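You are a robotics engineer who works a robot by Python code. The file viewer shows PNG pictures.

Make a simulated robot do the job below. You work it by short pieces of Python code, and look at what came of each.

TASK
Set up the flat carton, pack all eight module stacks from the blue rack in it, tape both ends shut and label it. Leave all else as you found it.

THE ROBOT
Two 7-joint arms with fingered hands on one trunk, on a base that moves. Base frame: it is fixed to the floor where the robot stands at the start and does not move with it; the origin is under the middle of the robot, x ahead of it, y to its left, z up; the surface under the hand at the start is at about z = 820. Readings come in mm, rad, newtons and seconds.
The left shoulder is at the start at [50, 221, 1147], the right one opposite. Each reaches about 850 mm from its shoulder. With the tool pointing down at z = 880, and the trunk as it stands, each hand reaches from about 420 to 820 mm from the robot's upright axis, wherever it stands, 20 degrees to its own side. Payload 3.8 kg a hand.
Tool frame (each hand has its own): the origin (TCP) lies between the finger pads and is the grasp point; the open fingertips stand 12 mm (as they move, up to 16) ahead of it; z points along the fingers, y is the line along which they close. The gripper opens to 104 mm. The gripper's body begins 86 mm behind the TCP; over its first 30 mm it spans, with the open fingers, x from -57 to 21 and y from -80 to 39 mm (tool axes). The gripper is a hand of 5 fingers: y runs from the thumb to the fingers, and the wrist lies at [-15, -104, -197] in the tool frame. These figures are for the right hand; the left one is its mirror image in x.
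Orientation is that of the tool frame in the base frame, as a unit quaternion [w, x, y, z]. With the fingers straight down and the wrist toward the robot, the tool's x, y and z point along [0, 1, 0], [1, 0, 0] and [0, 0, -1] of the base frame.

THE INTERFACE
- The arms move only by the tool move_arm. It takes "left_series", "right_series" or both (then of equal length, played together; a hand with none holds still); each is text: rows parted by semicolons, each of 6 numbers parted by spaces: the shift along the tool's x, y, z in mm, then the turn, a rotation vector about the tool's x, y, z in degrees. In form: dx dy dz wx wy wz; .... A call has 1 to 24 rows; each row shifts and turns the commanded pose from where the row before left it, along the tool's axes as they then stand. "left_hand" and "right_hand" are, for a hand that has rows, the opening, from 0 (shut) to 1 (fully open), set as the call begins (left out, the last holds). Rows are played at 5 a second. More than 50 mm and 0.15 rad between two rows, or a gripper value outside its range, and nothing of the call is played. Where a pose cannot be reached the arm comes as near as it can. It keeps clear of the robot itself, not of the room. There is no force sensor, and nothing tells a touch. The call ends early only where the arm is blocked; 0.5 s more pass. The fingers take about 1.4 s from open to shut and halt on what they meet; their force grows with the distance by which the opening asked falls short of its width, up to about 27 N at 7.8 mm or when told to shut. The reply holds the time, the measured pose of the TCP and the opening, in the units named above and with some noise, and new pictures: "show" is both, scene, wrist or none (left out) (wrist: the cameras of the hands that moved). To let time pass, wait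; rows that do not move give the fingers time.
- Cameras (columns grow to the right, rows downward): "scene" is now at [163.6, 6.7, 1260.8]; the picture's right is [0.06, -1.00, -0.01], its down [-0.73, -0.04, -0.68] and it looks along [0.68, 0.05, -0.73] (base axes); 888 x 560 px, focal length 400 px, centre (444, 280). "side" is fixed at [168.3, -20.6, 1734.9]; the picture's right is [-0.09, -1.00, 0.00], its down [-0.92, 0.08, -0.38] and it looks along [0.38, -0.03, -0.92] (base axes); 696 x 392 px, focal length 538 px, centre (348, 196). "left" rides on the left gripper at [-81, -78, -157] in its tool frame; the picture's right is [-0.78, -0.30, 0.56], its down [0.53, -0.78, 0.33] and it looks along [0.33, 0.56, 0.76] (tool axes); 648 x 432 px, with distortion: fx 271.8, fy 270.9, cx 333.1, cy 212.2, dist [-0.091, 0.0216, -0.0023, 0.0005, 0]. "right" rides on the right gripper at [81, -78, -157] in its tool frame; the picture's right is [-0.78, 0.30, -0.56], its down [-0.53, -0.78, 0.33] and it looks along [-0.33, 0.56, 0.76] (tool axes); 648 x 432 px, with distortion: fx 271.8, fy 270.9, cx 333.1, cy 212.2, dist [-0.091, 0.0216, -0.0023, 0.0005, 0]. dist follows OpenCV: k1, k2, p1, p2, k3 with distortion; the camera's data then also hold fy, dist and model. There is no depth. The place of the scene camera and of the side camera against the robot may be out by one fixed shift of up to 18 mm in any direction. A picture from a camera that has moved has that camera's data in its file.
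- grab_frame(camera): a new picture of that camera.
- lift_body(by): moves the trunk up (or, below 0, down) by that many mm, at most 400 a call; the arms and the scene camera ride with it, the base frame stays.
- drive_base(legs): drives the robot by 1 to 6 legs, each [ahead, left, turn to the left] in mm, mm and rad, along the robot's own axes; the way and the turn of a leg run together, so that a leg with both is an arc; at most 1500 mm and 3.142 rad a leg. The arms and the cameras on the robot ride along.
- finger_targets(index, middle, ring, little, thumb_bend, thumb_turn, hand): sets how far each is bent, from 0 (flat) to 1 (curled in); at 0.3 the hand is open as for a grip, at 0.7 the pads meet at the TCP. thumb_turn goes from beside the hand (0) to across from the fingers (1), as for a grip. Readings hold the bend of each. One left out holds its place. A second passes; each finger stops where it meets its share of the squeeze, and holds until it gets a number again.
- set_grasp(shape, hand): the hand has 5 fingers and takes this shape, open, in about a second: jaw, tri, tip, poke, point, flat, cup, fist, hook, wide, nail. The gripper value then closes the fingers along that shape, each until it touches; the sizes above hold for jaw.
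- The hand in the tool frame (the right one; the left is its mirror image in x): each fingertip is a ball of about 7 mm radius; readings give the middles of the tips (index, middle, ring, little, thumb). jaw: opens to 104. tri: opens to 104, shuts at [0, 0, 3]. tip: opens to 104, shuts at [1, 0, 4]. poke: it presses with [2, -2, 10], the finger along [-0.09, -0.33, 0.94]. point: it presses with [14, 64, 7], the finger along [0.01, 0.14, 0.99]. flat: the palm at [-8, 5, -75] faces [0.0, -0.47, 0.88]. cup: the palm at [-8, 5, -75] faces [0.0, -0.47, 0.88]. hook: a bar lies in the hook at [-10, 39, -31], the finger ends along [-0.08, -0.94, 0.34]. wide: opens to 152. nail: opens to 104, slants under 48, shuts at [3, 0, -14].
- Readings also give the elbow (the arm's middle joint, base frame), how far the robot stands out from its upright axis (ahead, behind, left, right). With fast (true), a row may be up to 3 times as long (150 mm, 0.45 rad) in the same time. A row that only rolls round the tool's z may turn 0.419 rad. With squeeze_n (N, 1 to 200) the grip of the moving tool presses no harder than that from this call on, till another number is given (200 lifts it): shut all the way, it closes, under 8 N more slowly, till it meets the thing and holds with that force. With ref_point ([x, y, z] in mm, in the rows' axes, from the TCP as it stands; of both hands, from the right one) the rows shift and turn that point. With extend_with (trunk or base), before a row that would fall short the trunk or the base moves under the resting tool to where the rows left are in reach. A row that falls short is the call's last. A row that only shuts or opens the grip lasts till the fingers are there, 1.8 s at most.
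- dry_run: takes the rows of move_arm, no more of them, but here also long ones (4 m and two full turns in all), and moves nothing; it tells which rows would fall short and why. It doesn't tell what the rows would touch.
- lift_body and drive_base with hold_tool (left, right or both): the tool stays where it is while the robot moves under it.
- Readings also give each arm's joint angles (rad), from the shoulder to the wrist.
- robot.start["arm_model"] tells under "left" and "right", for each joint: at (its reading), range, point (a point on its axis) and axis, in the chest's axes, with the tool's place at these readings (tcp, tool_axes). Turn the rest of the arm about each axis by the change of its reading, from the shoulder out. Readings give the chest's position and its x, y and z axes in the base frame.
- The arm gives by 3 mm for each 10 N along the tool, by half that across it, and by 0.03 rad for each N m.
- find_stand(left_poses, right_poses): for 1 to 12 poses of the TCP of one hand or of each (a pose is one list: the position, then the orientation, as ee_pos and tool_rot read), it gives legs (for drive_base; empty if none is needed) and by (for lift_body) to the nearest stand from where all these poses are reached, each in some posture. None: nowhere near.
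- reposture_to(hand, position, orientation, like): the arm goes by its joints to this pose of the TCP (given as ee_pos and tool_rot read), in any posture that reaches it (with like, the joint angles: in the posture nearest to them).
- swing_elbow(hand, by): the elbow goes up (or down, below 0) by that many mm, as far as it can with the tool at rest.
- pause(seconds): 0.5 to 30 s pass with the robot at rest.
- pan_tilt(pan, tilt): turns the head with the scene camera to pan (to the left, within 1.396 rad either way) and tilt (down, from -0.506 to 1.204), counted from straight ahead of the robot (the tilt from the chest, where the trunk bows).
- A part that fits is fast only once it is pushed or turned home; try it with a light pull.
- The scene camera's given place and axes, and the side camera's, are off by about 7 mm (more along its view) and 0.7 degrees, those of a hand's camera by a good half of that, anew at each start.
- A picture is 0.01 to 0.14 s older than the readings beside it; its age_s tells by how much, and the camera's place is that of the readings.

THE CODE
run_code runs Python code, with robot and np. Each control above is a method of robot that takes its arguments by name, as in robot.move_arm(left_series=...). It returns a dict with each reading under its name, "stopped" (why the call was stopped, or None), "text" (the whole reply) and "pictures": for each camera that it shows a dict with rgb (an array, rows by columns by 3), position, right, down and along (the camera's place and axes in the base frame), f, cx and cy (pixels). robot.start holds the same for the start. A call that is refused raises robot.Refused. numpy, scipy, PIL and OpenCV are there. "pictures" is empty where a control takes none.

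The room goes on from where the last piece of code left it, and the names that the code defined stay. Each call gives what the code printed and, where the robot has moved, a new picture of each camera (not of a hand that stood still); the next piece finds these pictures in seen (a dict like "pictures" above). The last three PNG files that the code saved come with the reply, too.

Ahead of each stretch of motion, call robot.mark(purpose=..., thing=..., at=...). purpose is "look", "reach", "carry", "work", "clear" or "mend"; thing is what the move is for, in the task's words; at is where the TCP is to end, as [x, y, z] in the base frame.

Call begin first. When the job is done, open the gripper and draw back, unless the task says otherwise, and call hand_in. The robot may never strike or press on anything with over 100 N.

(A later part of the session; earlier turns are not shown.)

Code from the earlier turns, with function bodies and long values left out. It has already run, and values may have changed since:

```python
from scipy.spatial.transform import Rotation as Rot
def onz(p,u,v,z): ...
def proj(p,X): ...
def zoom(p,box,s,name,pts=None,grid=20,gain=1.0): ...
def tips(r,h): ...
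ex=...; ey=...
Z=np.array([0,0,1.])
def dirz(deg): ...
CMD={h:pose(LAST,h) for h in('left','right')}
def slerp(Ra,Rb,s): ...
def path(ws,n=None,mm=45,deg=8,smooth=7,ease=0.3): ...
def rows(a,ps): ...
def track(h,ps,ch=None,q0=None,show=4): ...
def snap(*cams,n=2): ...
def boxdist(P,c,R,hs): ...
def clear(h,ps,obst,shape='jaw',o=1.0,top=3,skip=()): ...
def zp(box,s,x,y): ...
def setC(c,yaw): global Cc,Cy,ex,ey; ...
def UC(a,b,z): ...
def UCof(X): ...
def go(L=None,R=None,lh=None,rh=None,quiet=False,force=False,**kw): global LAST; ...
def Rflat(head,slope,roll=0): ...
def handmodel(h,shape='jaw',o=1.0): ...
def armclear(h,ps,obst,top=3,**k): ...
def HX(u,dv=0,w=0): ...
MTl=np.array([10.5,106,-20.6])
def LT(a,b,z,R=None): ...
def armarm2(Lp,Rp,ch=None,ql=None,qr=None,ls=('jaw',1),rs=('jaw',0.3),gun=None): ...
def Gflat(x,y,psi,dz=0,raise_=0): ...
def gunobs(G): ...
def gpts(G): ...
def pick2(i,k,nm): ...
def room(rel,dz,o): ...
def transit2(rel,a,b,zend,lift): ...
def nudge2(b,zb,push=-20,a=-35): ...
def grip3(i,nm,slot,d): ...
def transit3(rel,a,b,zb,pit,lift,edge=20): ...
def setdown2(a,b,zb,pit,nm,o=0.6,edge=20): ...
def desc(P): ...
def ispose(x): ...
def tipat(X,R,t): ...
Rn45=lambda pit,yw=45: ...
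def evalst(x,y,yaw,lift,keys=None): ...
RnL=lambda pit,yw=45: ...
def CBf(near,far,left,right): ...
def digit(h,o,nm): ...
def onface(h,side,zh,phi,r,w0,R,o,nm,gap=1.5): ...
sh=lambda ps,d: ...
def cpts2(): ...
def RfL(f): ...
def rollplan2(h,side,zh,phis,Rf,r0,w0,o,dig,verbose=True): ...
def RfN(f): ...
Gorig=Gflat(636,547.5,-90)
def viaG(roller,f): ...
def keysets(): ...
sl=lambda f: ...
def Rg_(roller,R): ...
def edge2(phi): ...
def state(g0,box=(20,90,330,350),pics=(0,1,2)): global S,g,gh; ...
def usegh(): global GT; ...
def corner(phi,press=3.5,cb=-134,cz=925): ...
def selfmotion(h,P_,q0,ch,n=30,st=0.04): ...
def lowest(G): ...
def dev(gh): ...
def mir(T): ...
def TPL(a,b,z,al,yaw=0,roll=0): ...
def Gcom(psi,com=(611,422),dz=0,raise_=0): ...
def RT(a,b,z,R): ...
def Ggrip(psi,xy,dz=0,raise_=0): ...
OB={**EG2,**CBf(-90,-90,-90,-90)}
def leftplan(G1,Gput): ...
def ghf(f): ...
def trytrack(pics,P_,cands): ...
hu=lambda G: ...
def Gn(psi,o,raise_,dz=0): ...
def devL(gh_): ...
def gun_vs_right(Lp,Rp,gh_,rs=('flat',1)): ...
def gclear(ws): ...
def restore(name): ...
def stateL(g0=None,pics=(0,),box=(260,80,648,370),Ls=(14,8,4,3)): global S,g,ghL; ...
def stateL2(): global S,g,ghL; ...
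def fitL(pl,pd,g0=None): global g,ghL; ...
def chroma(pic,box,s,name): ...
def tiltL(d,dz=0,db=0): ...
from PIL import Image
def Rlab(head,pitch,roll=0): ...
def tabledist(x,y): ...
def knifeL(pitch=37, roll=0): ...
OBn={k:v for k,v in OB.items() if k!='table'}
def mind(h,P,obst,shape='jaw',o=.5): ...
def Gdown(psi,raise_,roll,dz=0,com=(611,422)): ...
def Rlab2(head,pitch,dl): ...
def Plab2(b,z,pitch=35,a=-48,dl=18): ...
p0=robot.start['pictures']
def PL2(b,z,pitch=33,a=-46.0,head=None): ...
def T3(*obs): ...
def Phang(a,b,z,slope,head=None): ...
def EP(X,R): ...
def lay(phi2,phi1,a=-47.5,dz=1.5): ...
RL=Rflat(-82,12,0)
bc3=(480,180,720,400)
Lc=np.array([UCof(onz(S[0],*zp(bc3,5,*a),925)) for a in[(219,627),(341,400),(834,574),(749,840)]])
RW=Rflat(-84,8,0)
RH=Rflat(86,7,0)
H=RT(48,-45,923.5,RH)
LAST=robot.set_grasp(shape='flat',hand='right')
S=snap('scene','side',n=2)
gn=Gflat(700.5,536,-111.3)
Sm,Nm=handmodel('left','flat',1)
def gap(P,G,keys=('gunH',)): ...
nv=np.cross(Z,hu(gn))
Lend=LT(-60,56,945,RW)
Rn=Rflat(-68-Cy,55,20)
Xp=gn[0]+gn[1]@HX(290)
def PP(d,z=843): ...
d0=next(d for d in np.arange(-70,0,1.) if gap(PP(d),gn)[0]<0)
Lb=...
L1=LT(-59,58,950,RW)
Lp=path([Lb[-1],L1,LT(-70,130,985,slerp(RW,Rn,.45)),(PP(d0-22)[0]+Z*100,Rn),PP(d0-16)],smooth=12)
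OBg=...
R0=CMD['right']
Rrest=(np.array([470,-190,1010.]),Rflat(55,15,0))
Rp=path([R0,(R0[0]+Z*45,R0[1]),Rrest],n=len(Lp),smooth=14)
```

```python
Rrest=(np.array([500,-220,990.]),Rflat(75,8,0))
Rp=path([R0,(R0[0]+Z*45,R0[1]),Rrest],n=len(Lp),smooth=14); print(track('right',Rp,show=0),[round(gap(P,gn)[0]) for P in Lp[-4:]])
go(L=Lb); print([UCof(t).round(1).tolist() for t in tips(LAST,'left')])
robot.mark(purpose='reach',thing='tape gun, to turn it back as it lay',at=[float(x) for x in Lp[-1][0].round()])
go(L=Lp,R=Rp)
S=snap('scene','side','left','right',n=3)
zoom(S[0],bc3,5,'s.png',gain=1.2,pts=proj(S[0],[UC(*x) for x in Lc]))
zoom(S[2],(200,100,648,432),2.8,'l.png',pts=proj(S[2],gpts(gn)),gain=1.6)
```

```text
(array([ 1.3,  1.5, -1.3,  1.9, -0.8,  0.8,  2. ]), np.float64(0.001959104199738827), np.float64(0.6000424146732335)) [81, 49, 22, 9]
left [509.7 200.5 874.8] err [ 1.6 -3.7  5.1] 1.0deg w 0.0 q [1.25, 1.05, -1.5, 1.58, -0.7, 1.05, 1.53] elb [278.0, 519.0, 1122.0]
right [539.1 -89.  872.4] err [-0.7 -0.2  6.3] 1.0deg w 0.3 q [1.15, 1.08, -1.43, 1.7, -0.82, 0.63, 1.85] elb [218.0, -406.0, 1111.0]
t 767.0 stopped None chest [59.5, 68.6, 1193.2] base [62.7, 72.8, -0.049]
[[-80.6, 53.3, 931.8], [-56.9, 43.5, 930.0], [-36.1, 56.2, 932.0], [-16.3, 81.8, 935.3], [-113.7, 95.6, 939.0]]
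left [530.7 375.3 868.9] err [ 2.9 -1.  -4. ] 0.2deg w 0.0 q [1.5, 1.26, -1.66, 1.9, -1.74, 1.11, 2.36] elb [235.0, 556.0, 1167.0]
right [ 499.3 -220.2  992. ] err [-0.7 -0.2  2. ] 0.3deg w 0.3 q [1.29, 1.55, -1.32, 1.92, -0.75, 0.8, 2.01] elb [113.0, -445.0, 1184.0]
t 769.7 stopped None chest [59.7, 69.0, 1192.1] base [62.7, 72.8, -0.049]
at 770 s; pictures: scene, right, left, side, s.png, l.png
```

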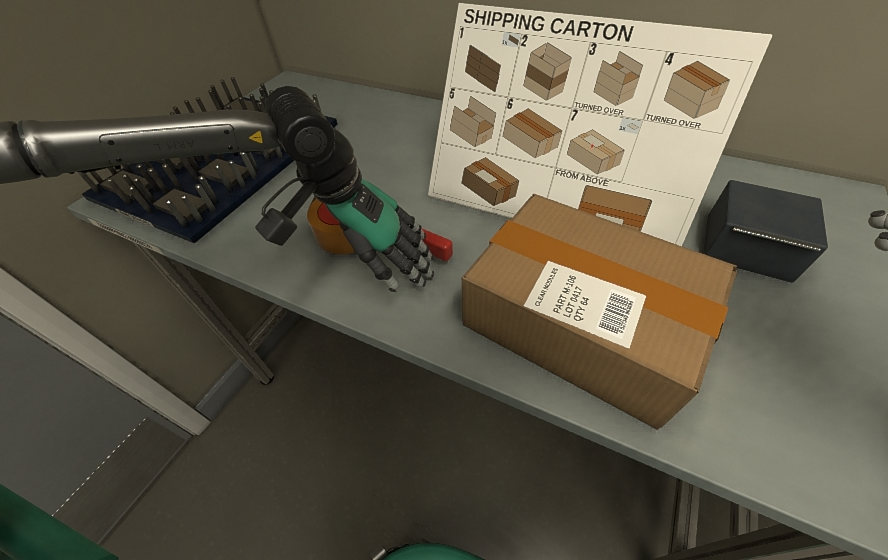

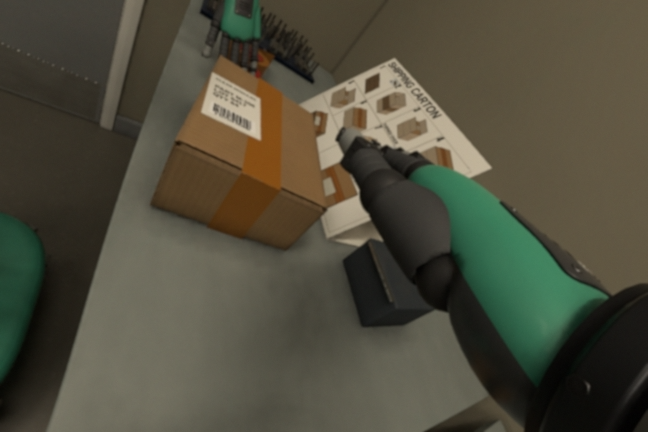

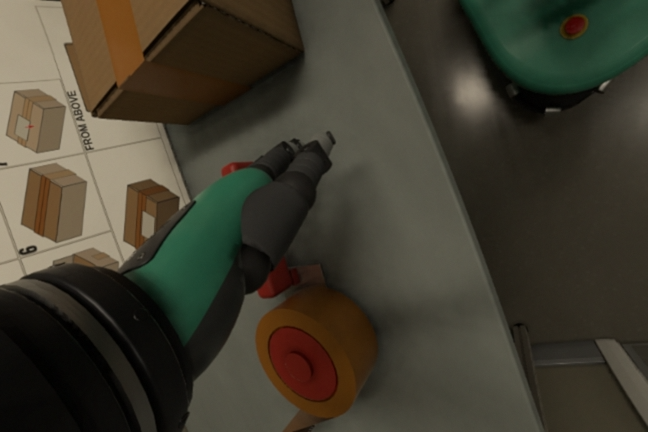

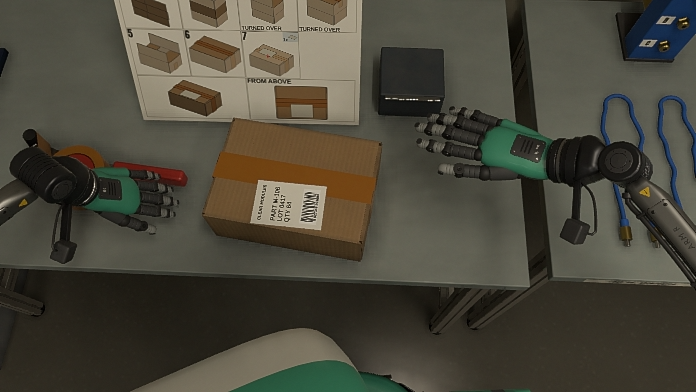

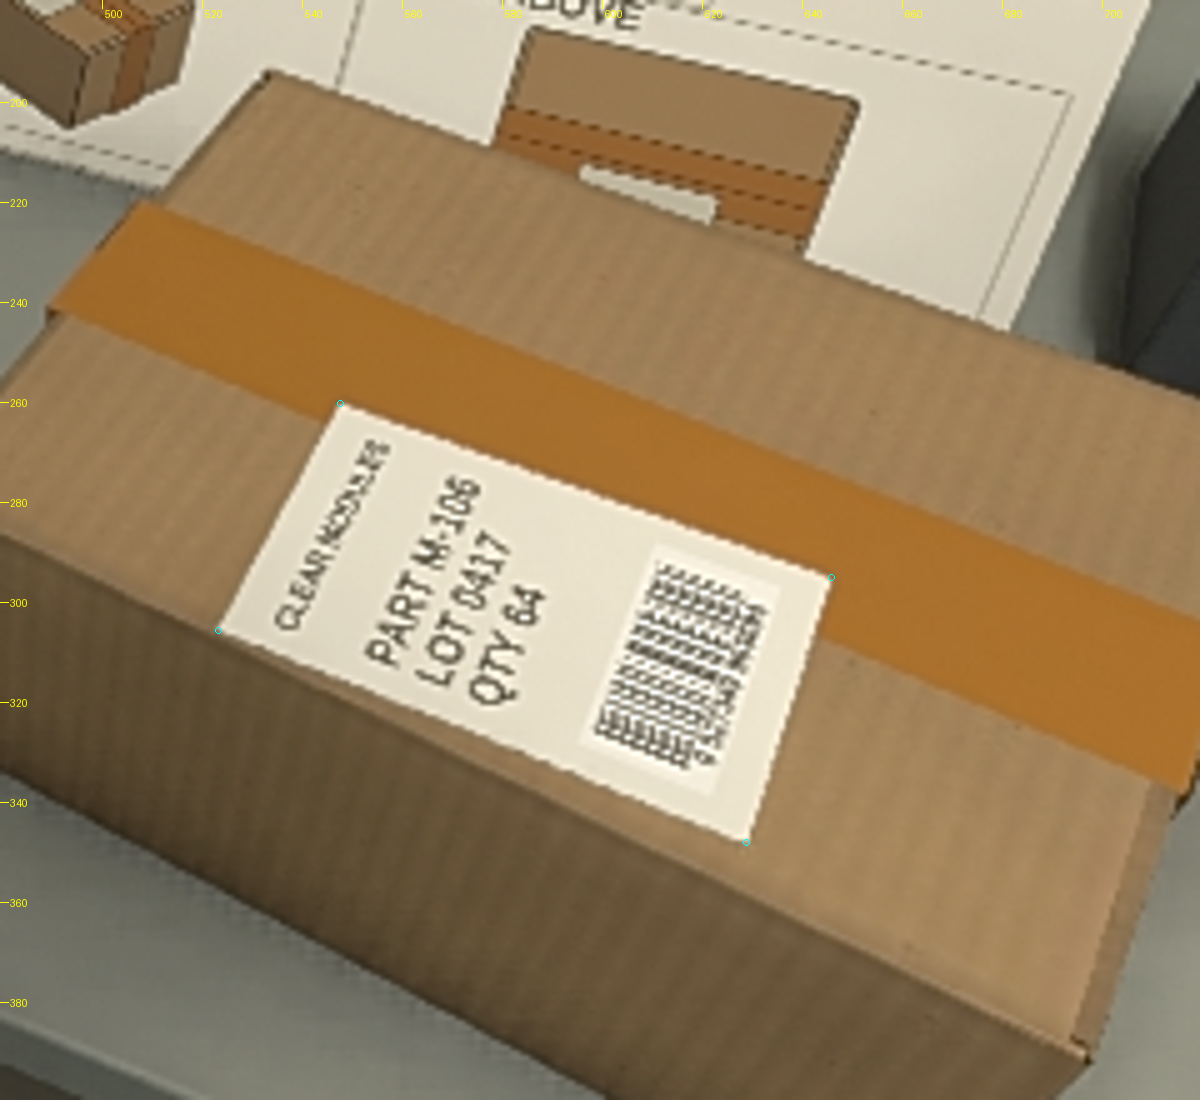

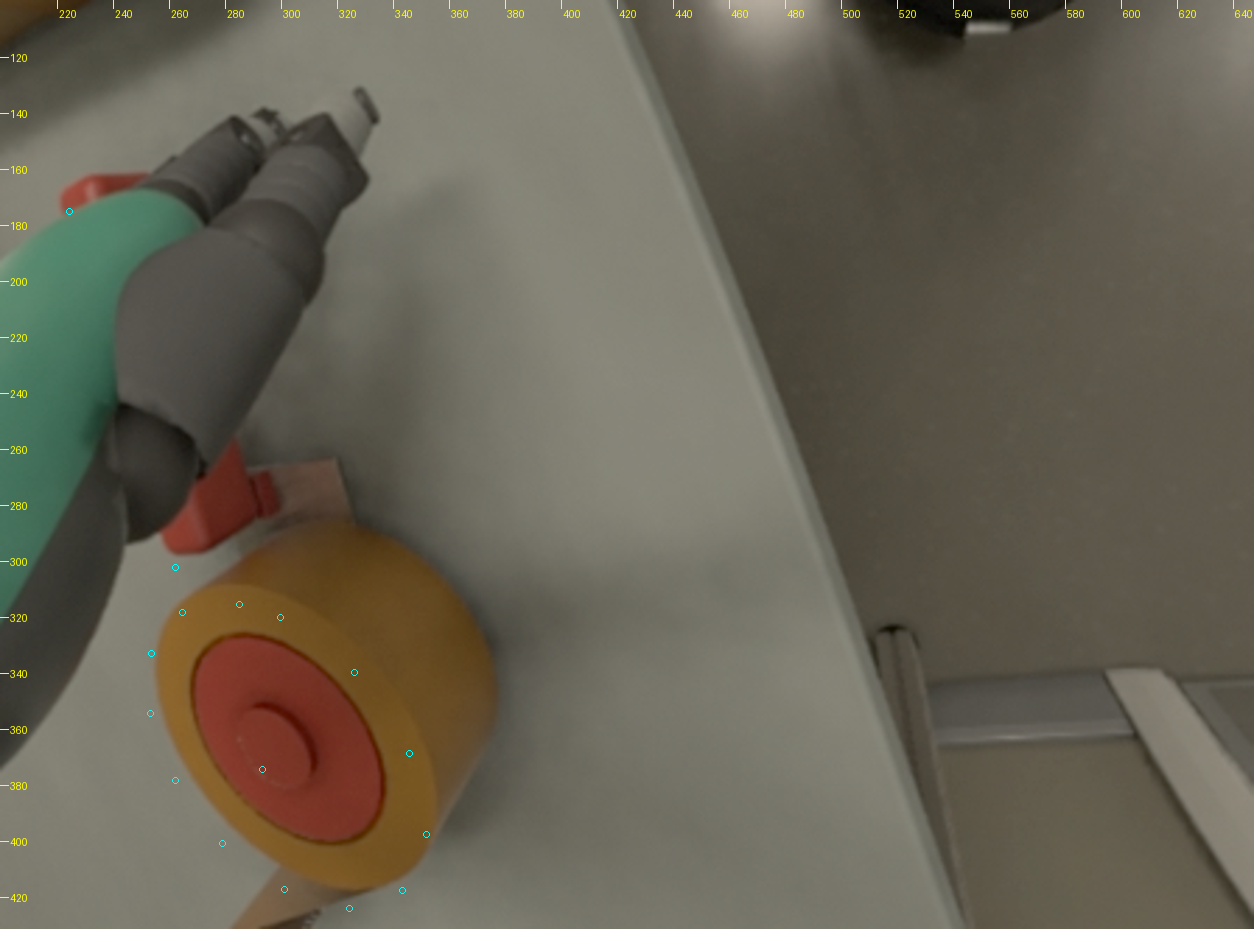

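```python
P0=PP(d0,845)
Lp=[PP(d0-6,845)]+[(P0[0]+dirz(-14+s*0.17)[0]*s,Rn) for s in(4,14,25,36,45,50)]
robot.mark(purpose='work',thing='tape gun, turn it back as it lay',at=[float(x) for x in Lp[-1][0].round()])
go(L=Lp)
S=snap('scene','side','left',n=3)
zoom(S[1],(0,60,300,260),4,'d.png',gain=1.3,pts=proj(S[1],gpts(Gorig)))
zoom(S[0],(200,100,520,330),3.6,'s.png',gain=1.3,pts=proj(S[0],gpts(Gorig)))
zoom(S[2],(150,100,598,432),2.8,'l.png',pts=proj(S[2],gpts(Gorig)),gain=1.6)
```

```text
left [594.2 365.5 874.1] err [ 1.1 -2.2 -0.8] 0.2deg w 0.0 q [1.53, 1.07, -1.65, 1.62, -1.67, 1.12, 2.26] elb [287.0, 520.0, 1165.0]
right [ 499.4 -220.4  991.5] err [-0.6 -0.4  1.5] 0.3deg w 0.3 q [1.28, 1.55, -1.33, 1.92, -0.75, 0.8, 2.01] elb [111.0, -445.0, 1183.0]
t 771.5 stopped None chest [60.0, 69.6, 1194.2] base [62.7, 72.8, -0.049]
at 772 s; pictures: scene, left, side, d.png, s.png, l.png
```

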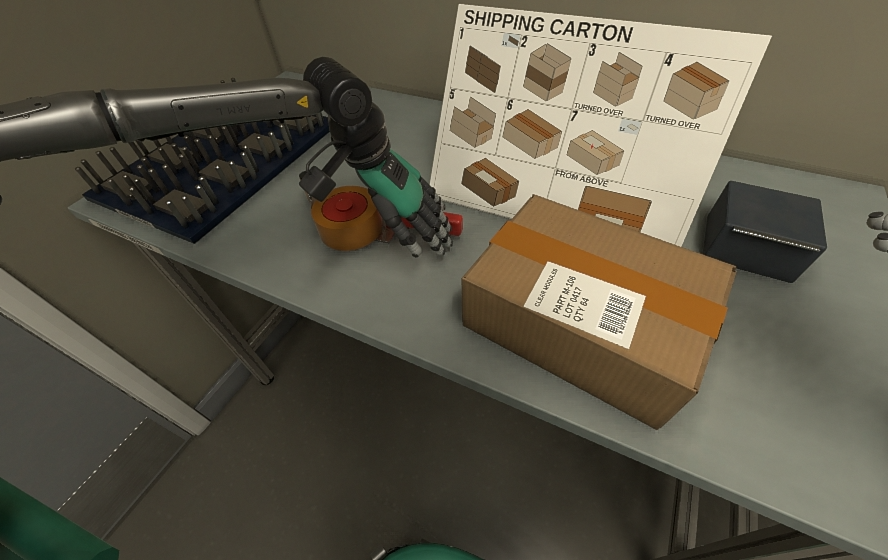

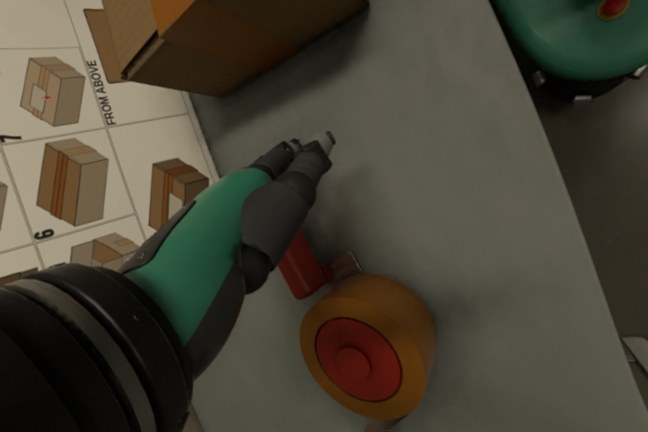

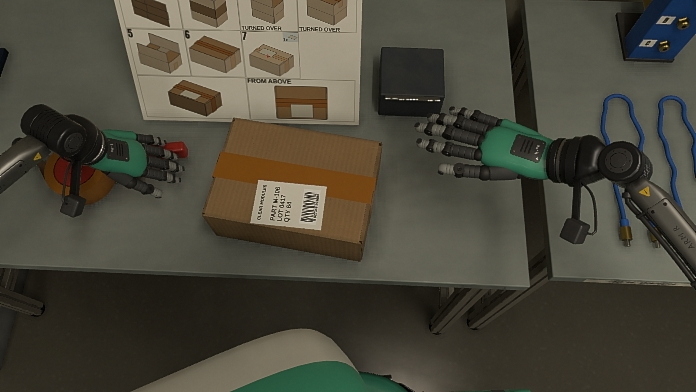

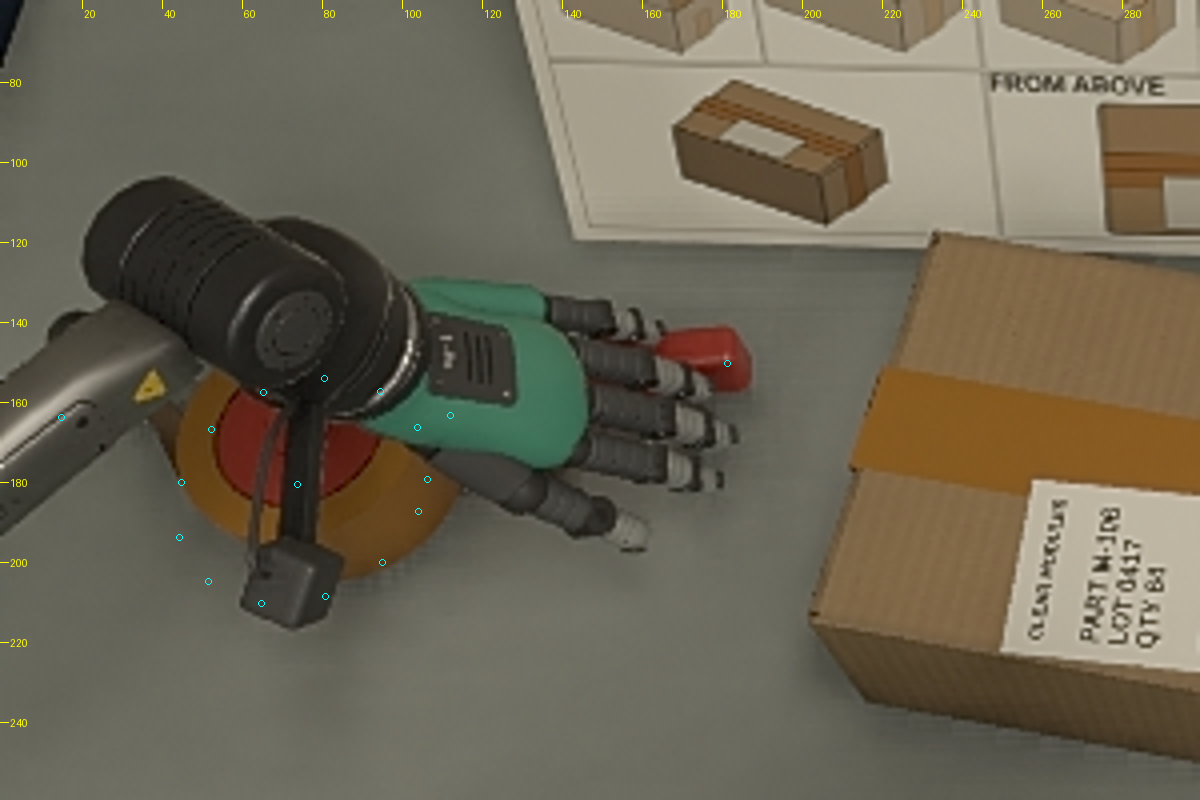

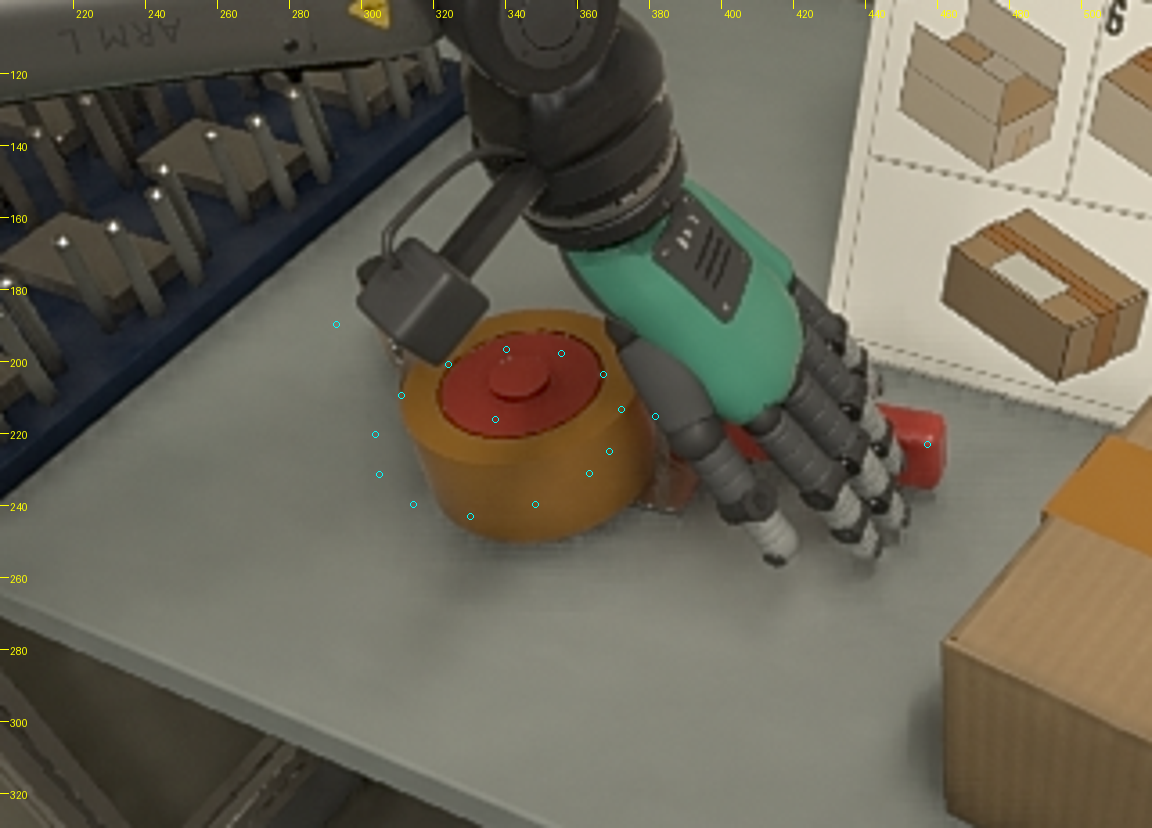

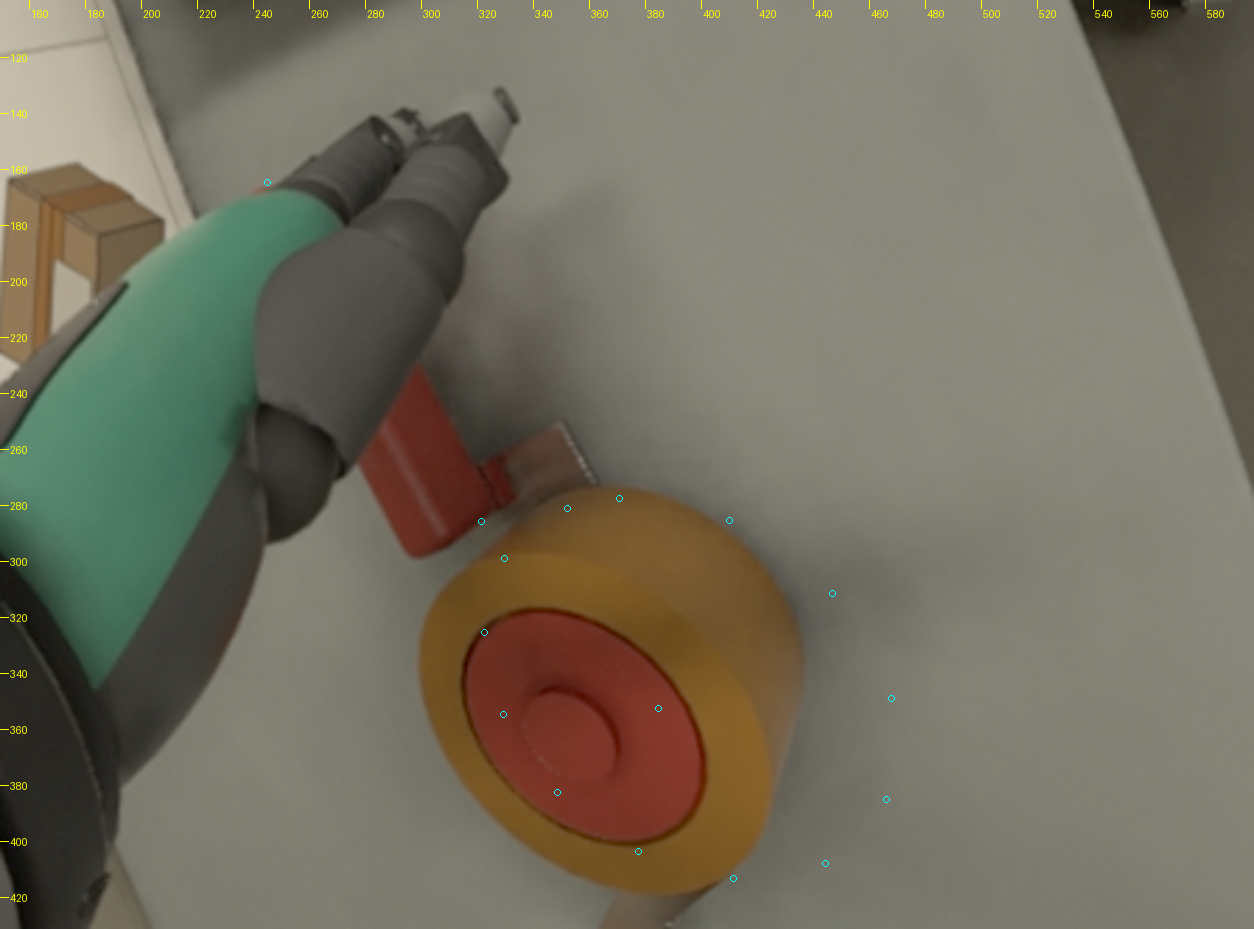

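```python
bx=(200,100,520,330)
Xc=onz(S[0],*zp(bx,3.6,519,373),882); Xh=onz(S[0],*zp(bx,3.6,930,420),866); Xh2=onz(S[1],*zp((0,60,300,260),4,722,343),866); Xc2=onz(S[2],*zp((150,100,598,432),2.8,566,738),882)
print(Xc,Xc2,Xh,Xh2)
# same features measured earlier for the pose gn: roll (611.9,442.6), handle end (595.5,254.4)
d=Xh-Xc; d_=np.array([595.5-611.9,254.4-442.6]); dpsi=np.degrees(np.arctan2(d[1],d[0])-np.arctan2(d_[1],d_[0])); ps2=-111.5+dpsi
u_,v_=dirz(ps2); o_=Xc-110.7*u_+44*v_; g2=Gflat(o_[0],o_[1],ps2); print(ps2)
for nm,X in[('roller',(0,0,0)),('roll',(110.7,-44,0)),('com',(125,-25,0)),('grip0',(168,-8,0)),('gripmid',(230,0,0)),('end',(291,8,0))]:
    X=np.array(X,float); a=g2[0]+g2[1]@X; b=Gorig[0]+Gorig[1]@X; print(nm,a.round(),b.round(),np.linalg.norm(a-b).round())
p0s=dict(S[1]); p0s['rgb']=p0['side']['rgb']
print('start roller',onz(p0s,*zp((0,60,300,260),4,66,420),875),'roll',onz(p0s,*zp((0,60,300,260),4,303,487),882),'grip0',onz(p0s,*zp((0,60,300,260),4,458,412),866),'now roller',onz(S[1],*zp((0,60,300,260),4,76,338),875))
```

```text
[620.7 439.9 882. ] [621.9 439.1 882. ] [658. 260. 866.] [654.3 259.1 866. ]
-94.80467959491513
roller [674. 547. 850.] [636. 548. 850.] 38.0
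roll [621. 440. 850.] [592. 437. 850.] 29.0
com [638. 424. 850.] [611. 422. 850.] 28.0
grip0 [652. 380. 850.] [628. 380. 850.] 24.0
gripmid [655. 317. 850.] [636. 318. 850.] 19.0
end [657. 256. 850.] [644. 256. 850.] 13.0
start roller [634.7 545.4 875. ] roll [589.5 433.1 882. ] grip0 [629. 376. 866.] now roller [676.  547.2 875. ]
at 772 s; pictures: none, as the robot has not moved
```

```python
Pe=(CMD['left'][0]+np.array([9,0,0.]),Rn)
go(L=[Pe],quiet=True)
Lrest=(np.array([470,380,1030.]),Rflat(-72,20,0))
Lp=path([Pe,(Pe[0]+np.array([-22,0,22.]),Rn),(Pe[0]+np.array([-55,5,95.]),slerp(Rn,Lrest[1],.3)),Lrest],smooth=12)
OBg2={**{k:v for k,v in OBg.items() if not k.startswith('gun')},**gunobs(g2)}
clear('left',Lp[1:],OBg2,'flat',1,top=3); clear('left',[Lrest],OBg2,'jaw',1,top=2); clear('right',[CMD['right']],OBg2,'jaw',1,top=2); print(track('left',Lp,show=0))
robot.mark(purpose='clear',thing='tape gun',at=[float(x) for x in Lrest[0].round()])
go(L=Lp)
LAST=robot.set_grasp(shape='jaw',hand='left'); LAST=robot.set_grasp(shape='jaw',hand='right')
print(LAST['left_width'],LAST['right_width'],LAST['left_bend'],LAST['right_bend'])
S=snap('scene','side','left','right',n=3)
a=Image.fromarray(p0['side']['rgb']); b=Image.fromarray(S[1]['rgb']); W=Image.new('RGB',(696*2,392*4)); W.paste(a.resize((1392,784),Image.LANCZOS),(0,0)); W.paste(b.resize((1392,784),Image.LANCZOS),(0,784)); W.save('cmp.png')
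zoom(S[0],(200,100,520,330),3.6,'s.png',gain=1.3,pts=proj(S[0],gpts(Gorig)))
```

```text
left clear: [((51, 'ring', 0), 'gunH'), ((80, 'idx', 0), 'carton'), ((80, 'mid', 0), 'table')]
left clear: [((156, 'mid', 0), 'carton'), ((163, 'thumb', 0), 'gunR')]
right clear: [((112, 'idx', 0), 'carton'), ((140, 'thumb', 0), 'table')]
(array([ 1.6,  1.6, -1.4,  1.8, -0.8,  1.4,  1.8]), np.float64(0.002722305489765158), np.float64(0.6291968670483785))
left [ 470.3  381.  1030.8] err [0.3 1.  0.8] 0.3deg w 0.0 q [1.57, 1.56, -1.41, 1.8, -0.8, 1.37, 1.84] elb [156.0, 577.0, 1193.0]
right [ 499.2 -220.2  991.8] err [-0.8 -0.2  1.8] 0.5deg w 95.9 q [1.28, 1.55, -1.33, 1.92, -0.75, 0.8, 2.01] elb [111.0, -445.0, 1183.0]
t 774.1 stopped None chest [59.7, 69.8, 1194.2] base [62.7, 72.8, -0.049]
98.6 100.5 [0.3, 0.3, 0.3, 0.33, 0.17, 0.97] [0.27, 0.26, 0.28, 0.23, 0.32, 0.91]
at 776 s; pictures: scene, right, left, side, cmp.png, s.png
```

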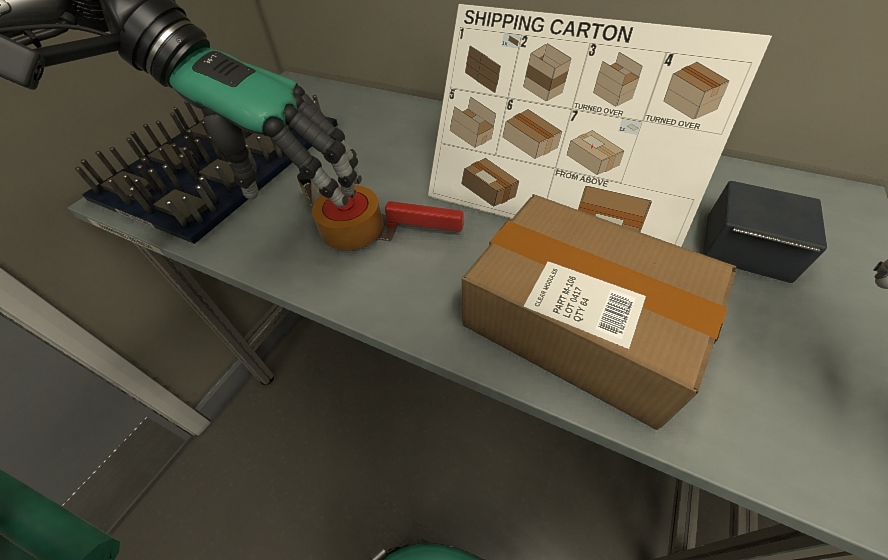

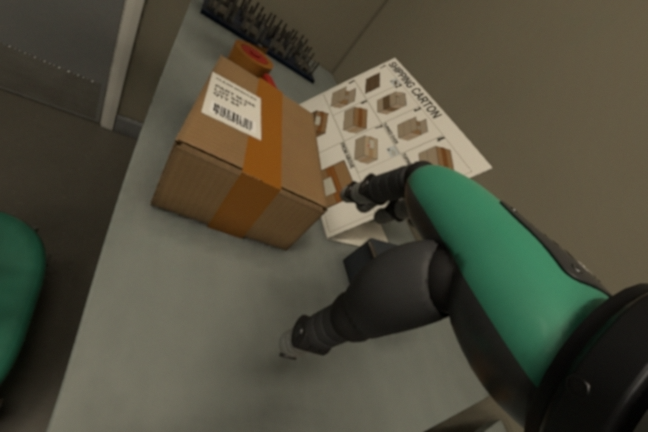

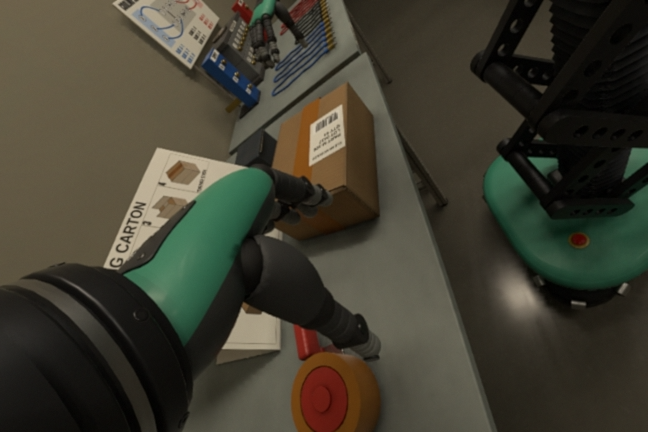

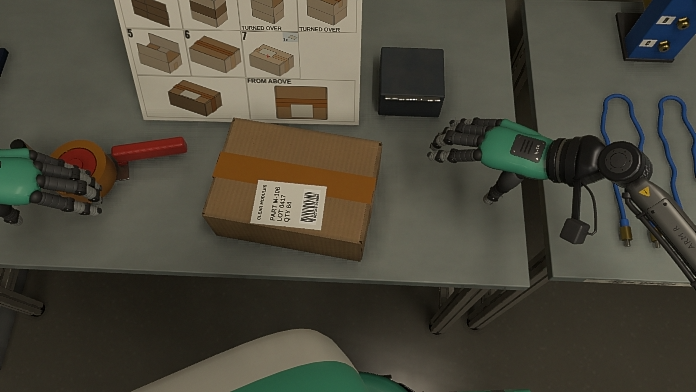

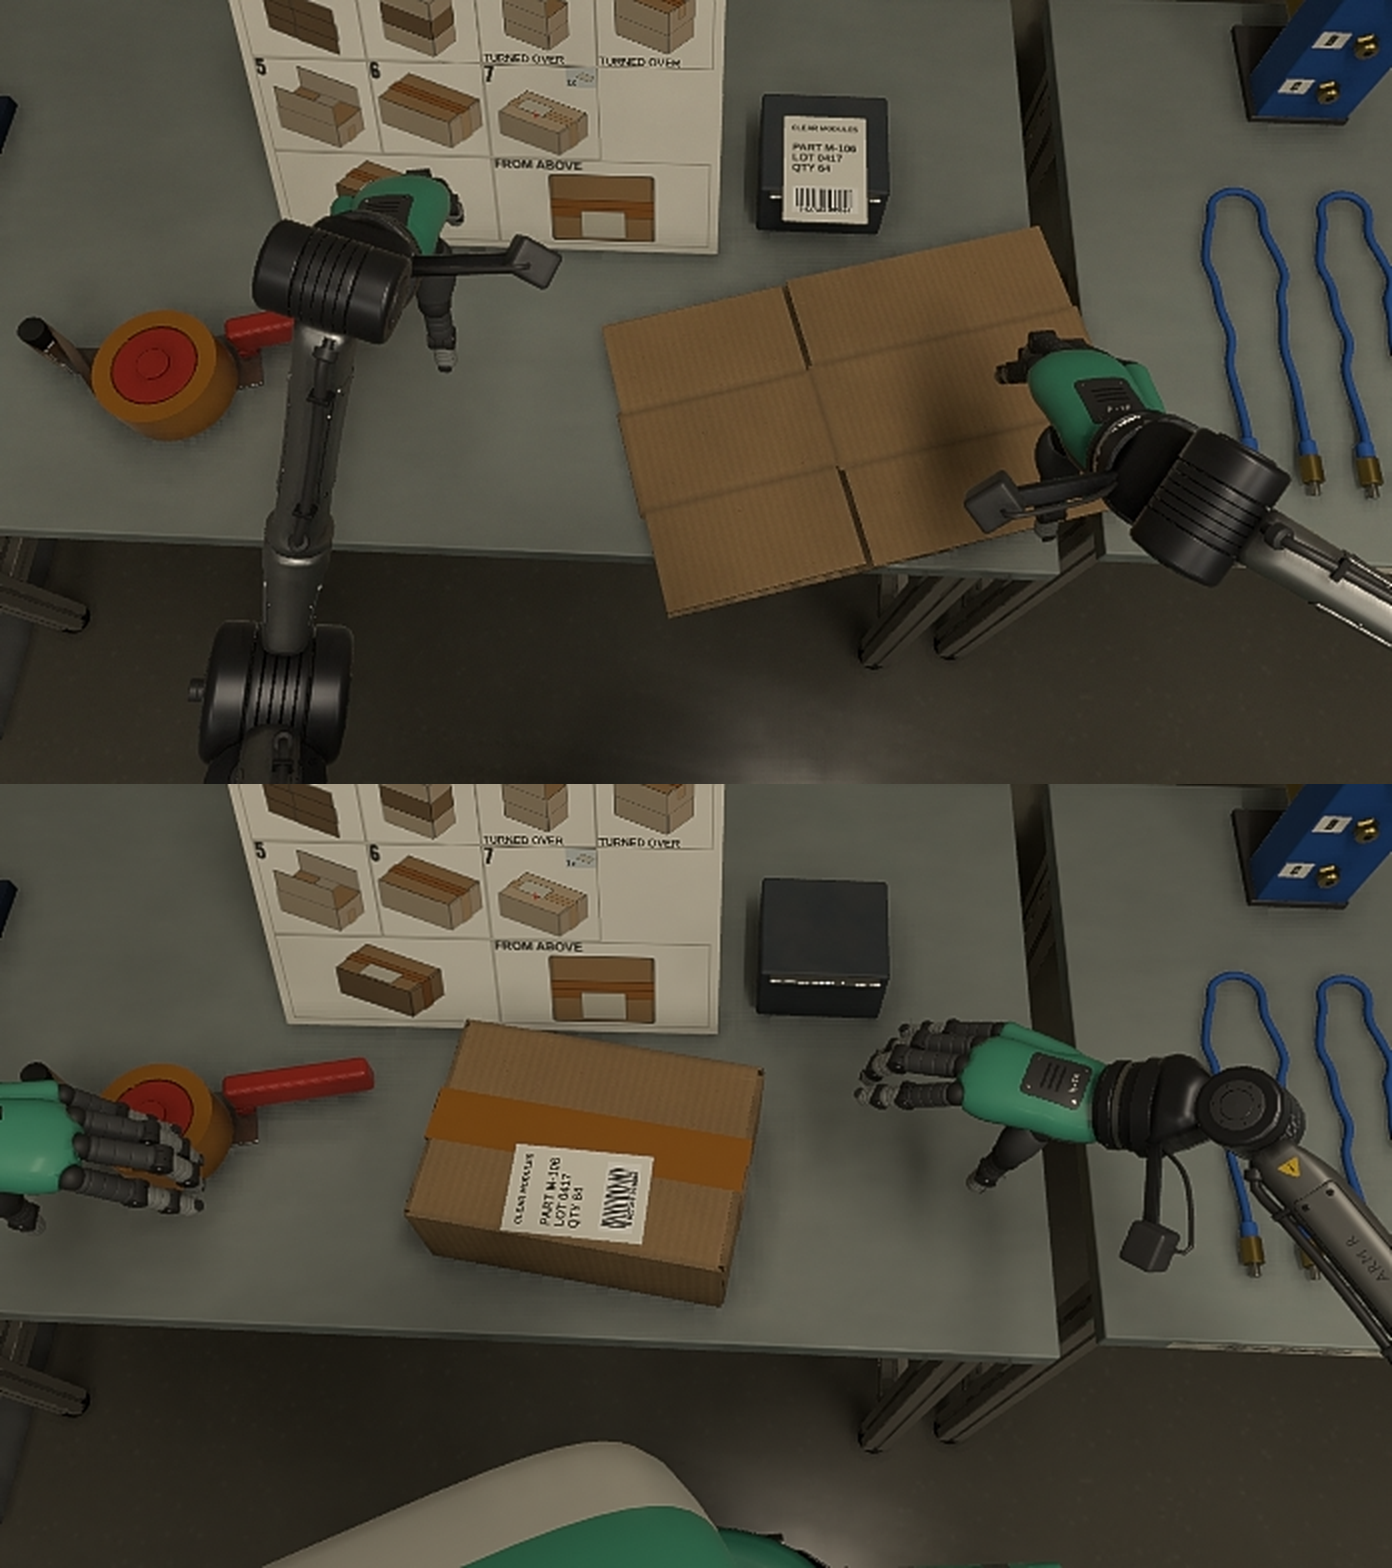

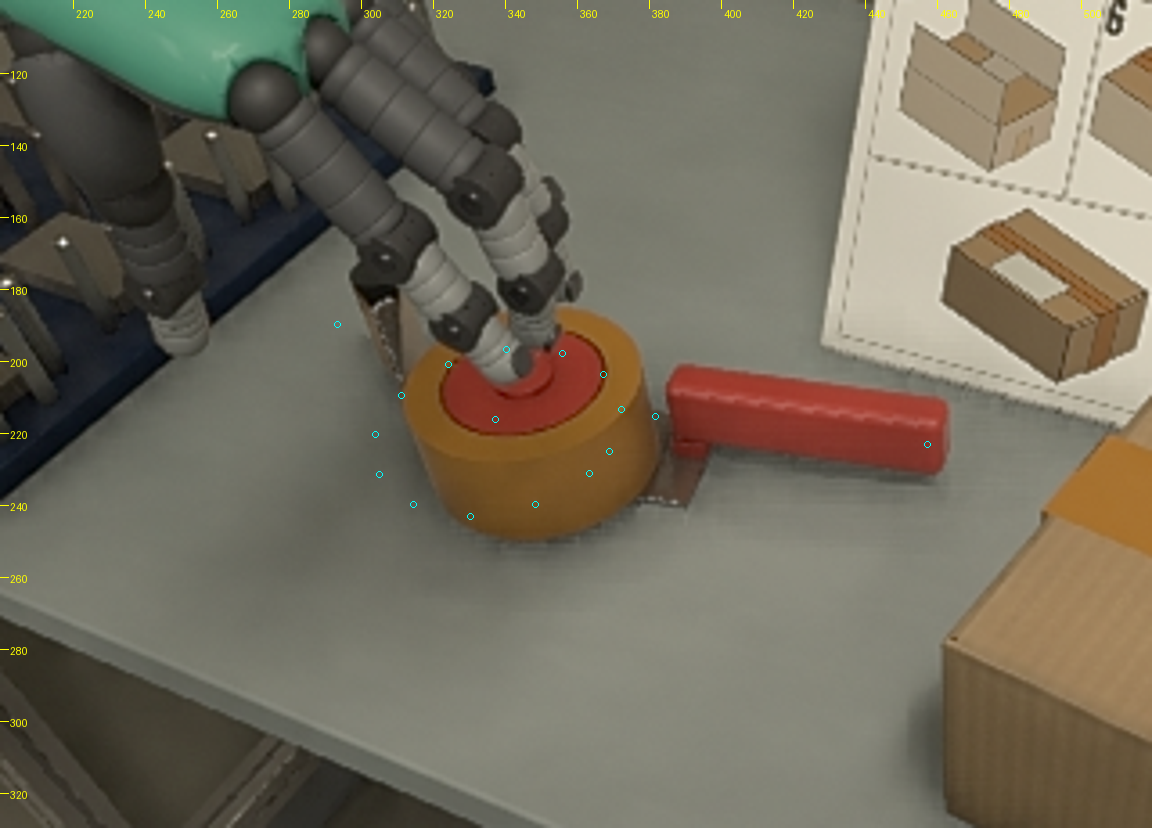

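```python
S=snap('scene','side','left','right',n=4)
zoom(S[3],(140,45,340,255),5,'r.png',gain=1.8)
zoom(S[2],(260,70,400,250),6,'l.png',gain=2.6)
print(onz(S[1],18,146.5,875), onz(p0s,16.5,165,875))
```

```text
[670.9 547.3 875. ] [633.6 544.3 875. ]
at 776 s; pictures: r.png, l.png
```

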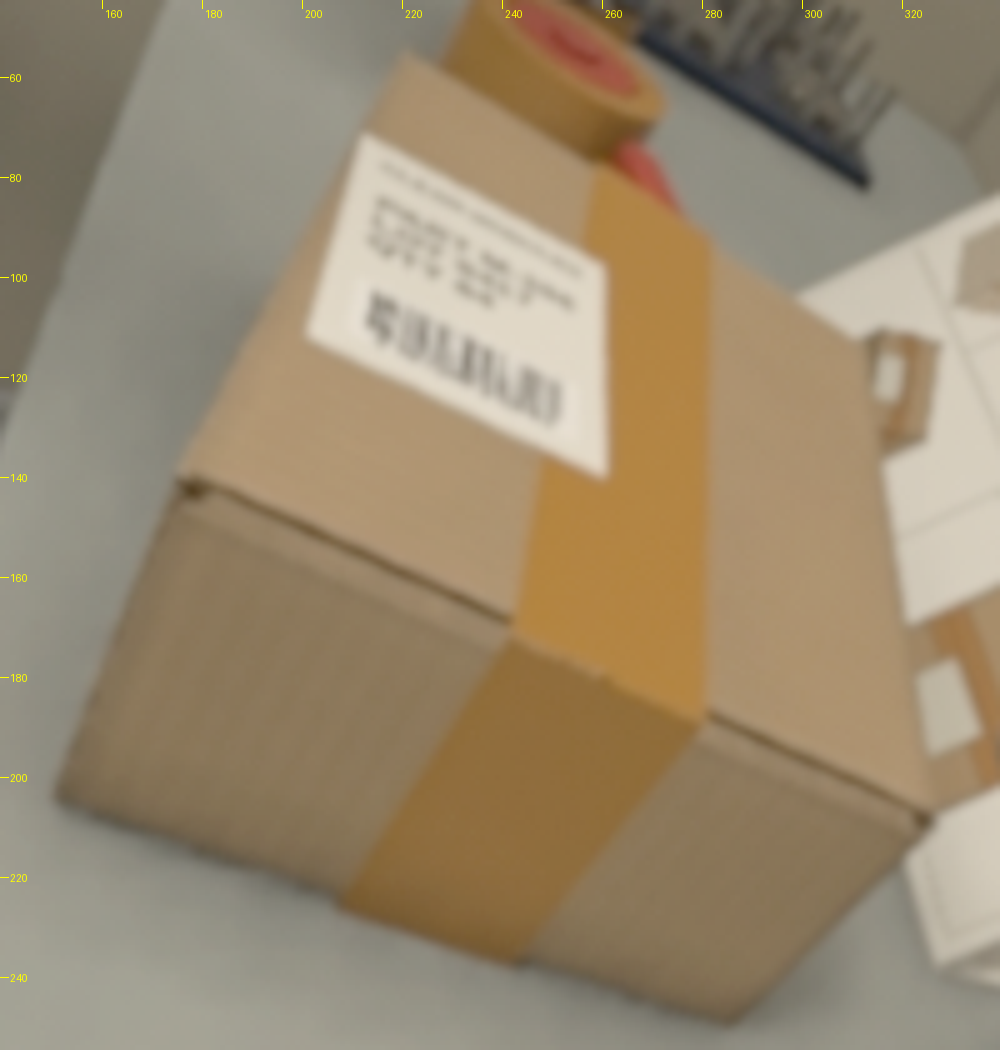

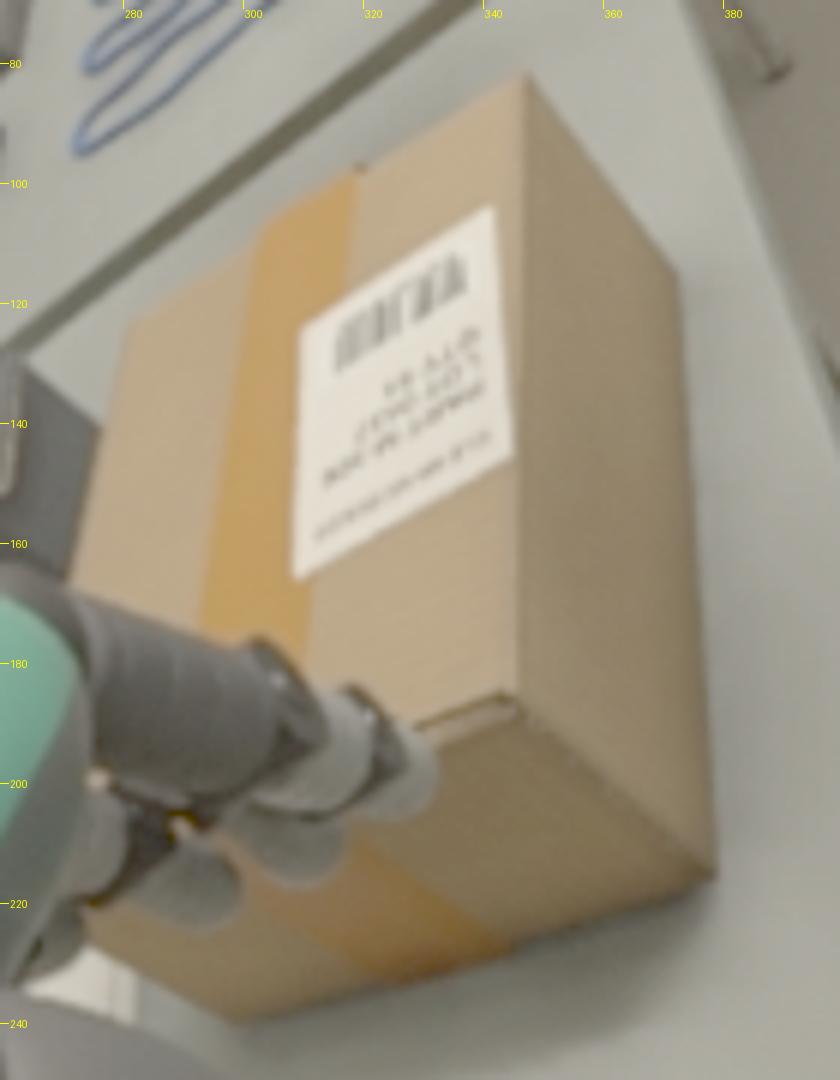

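Request:
hand_in()

```text
Handed in.
```

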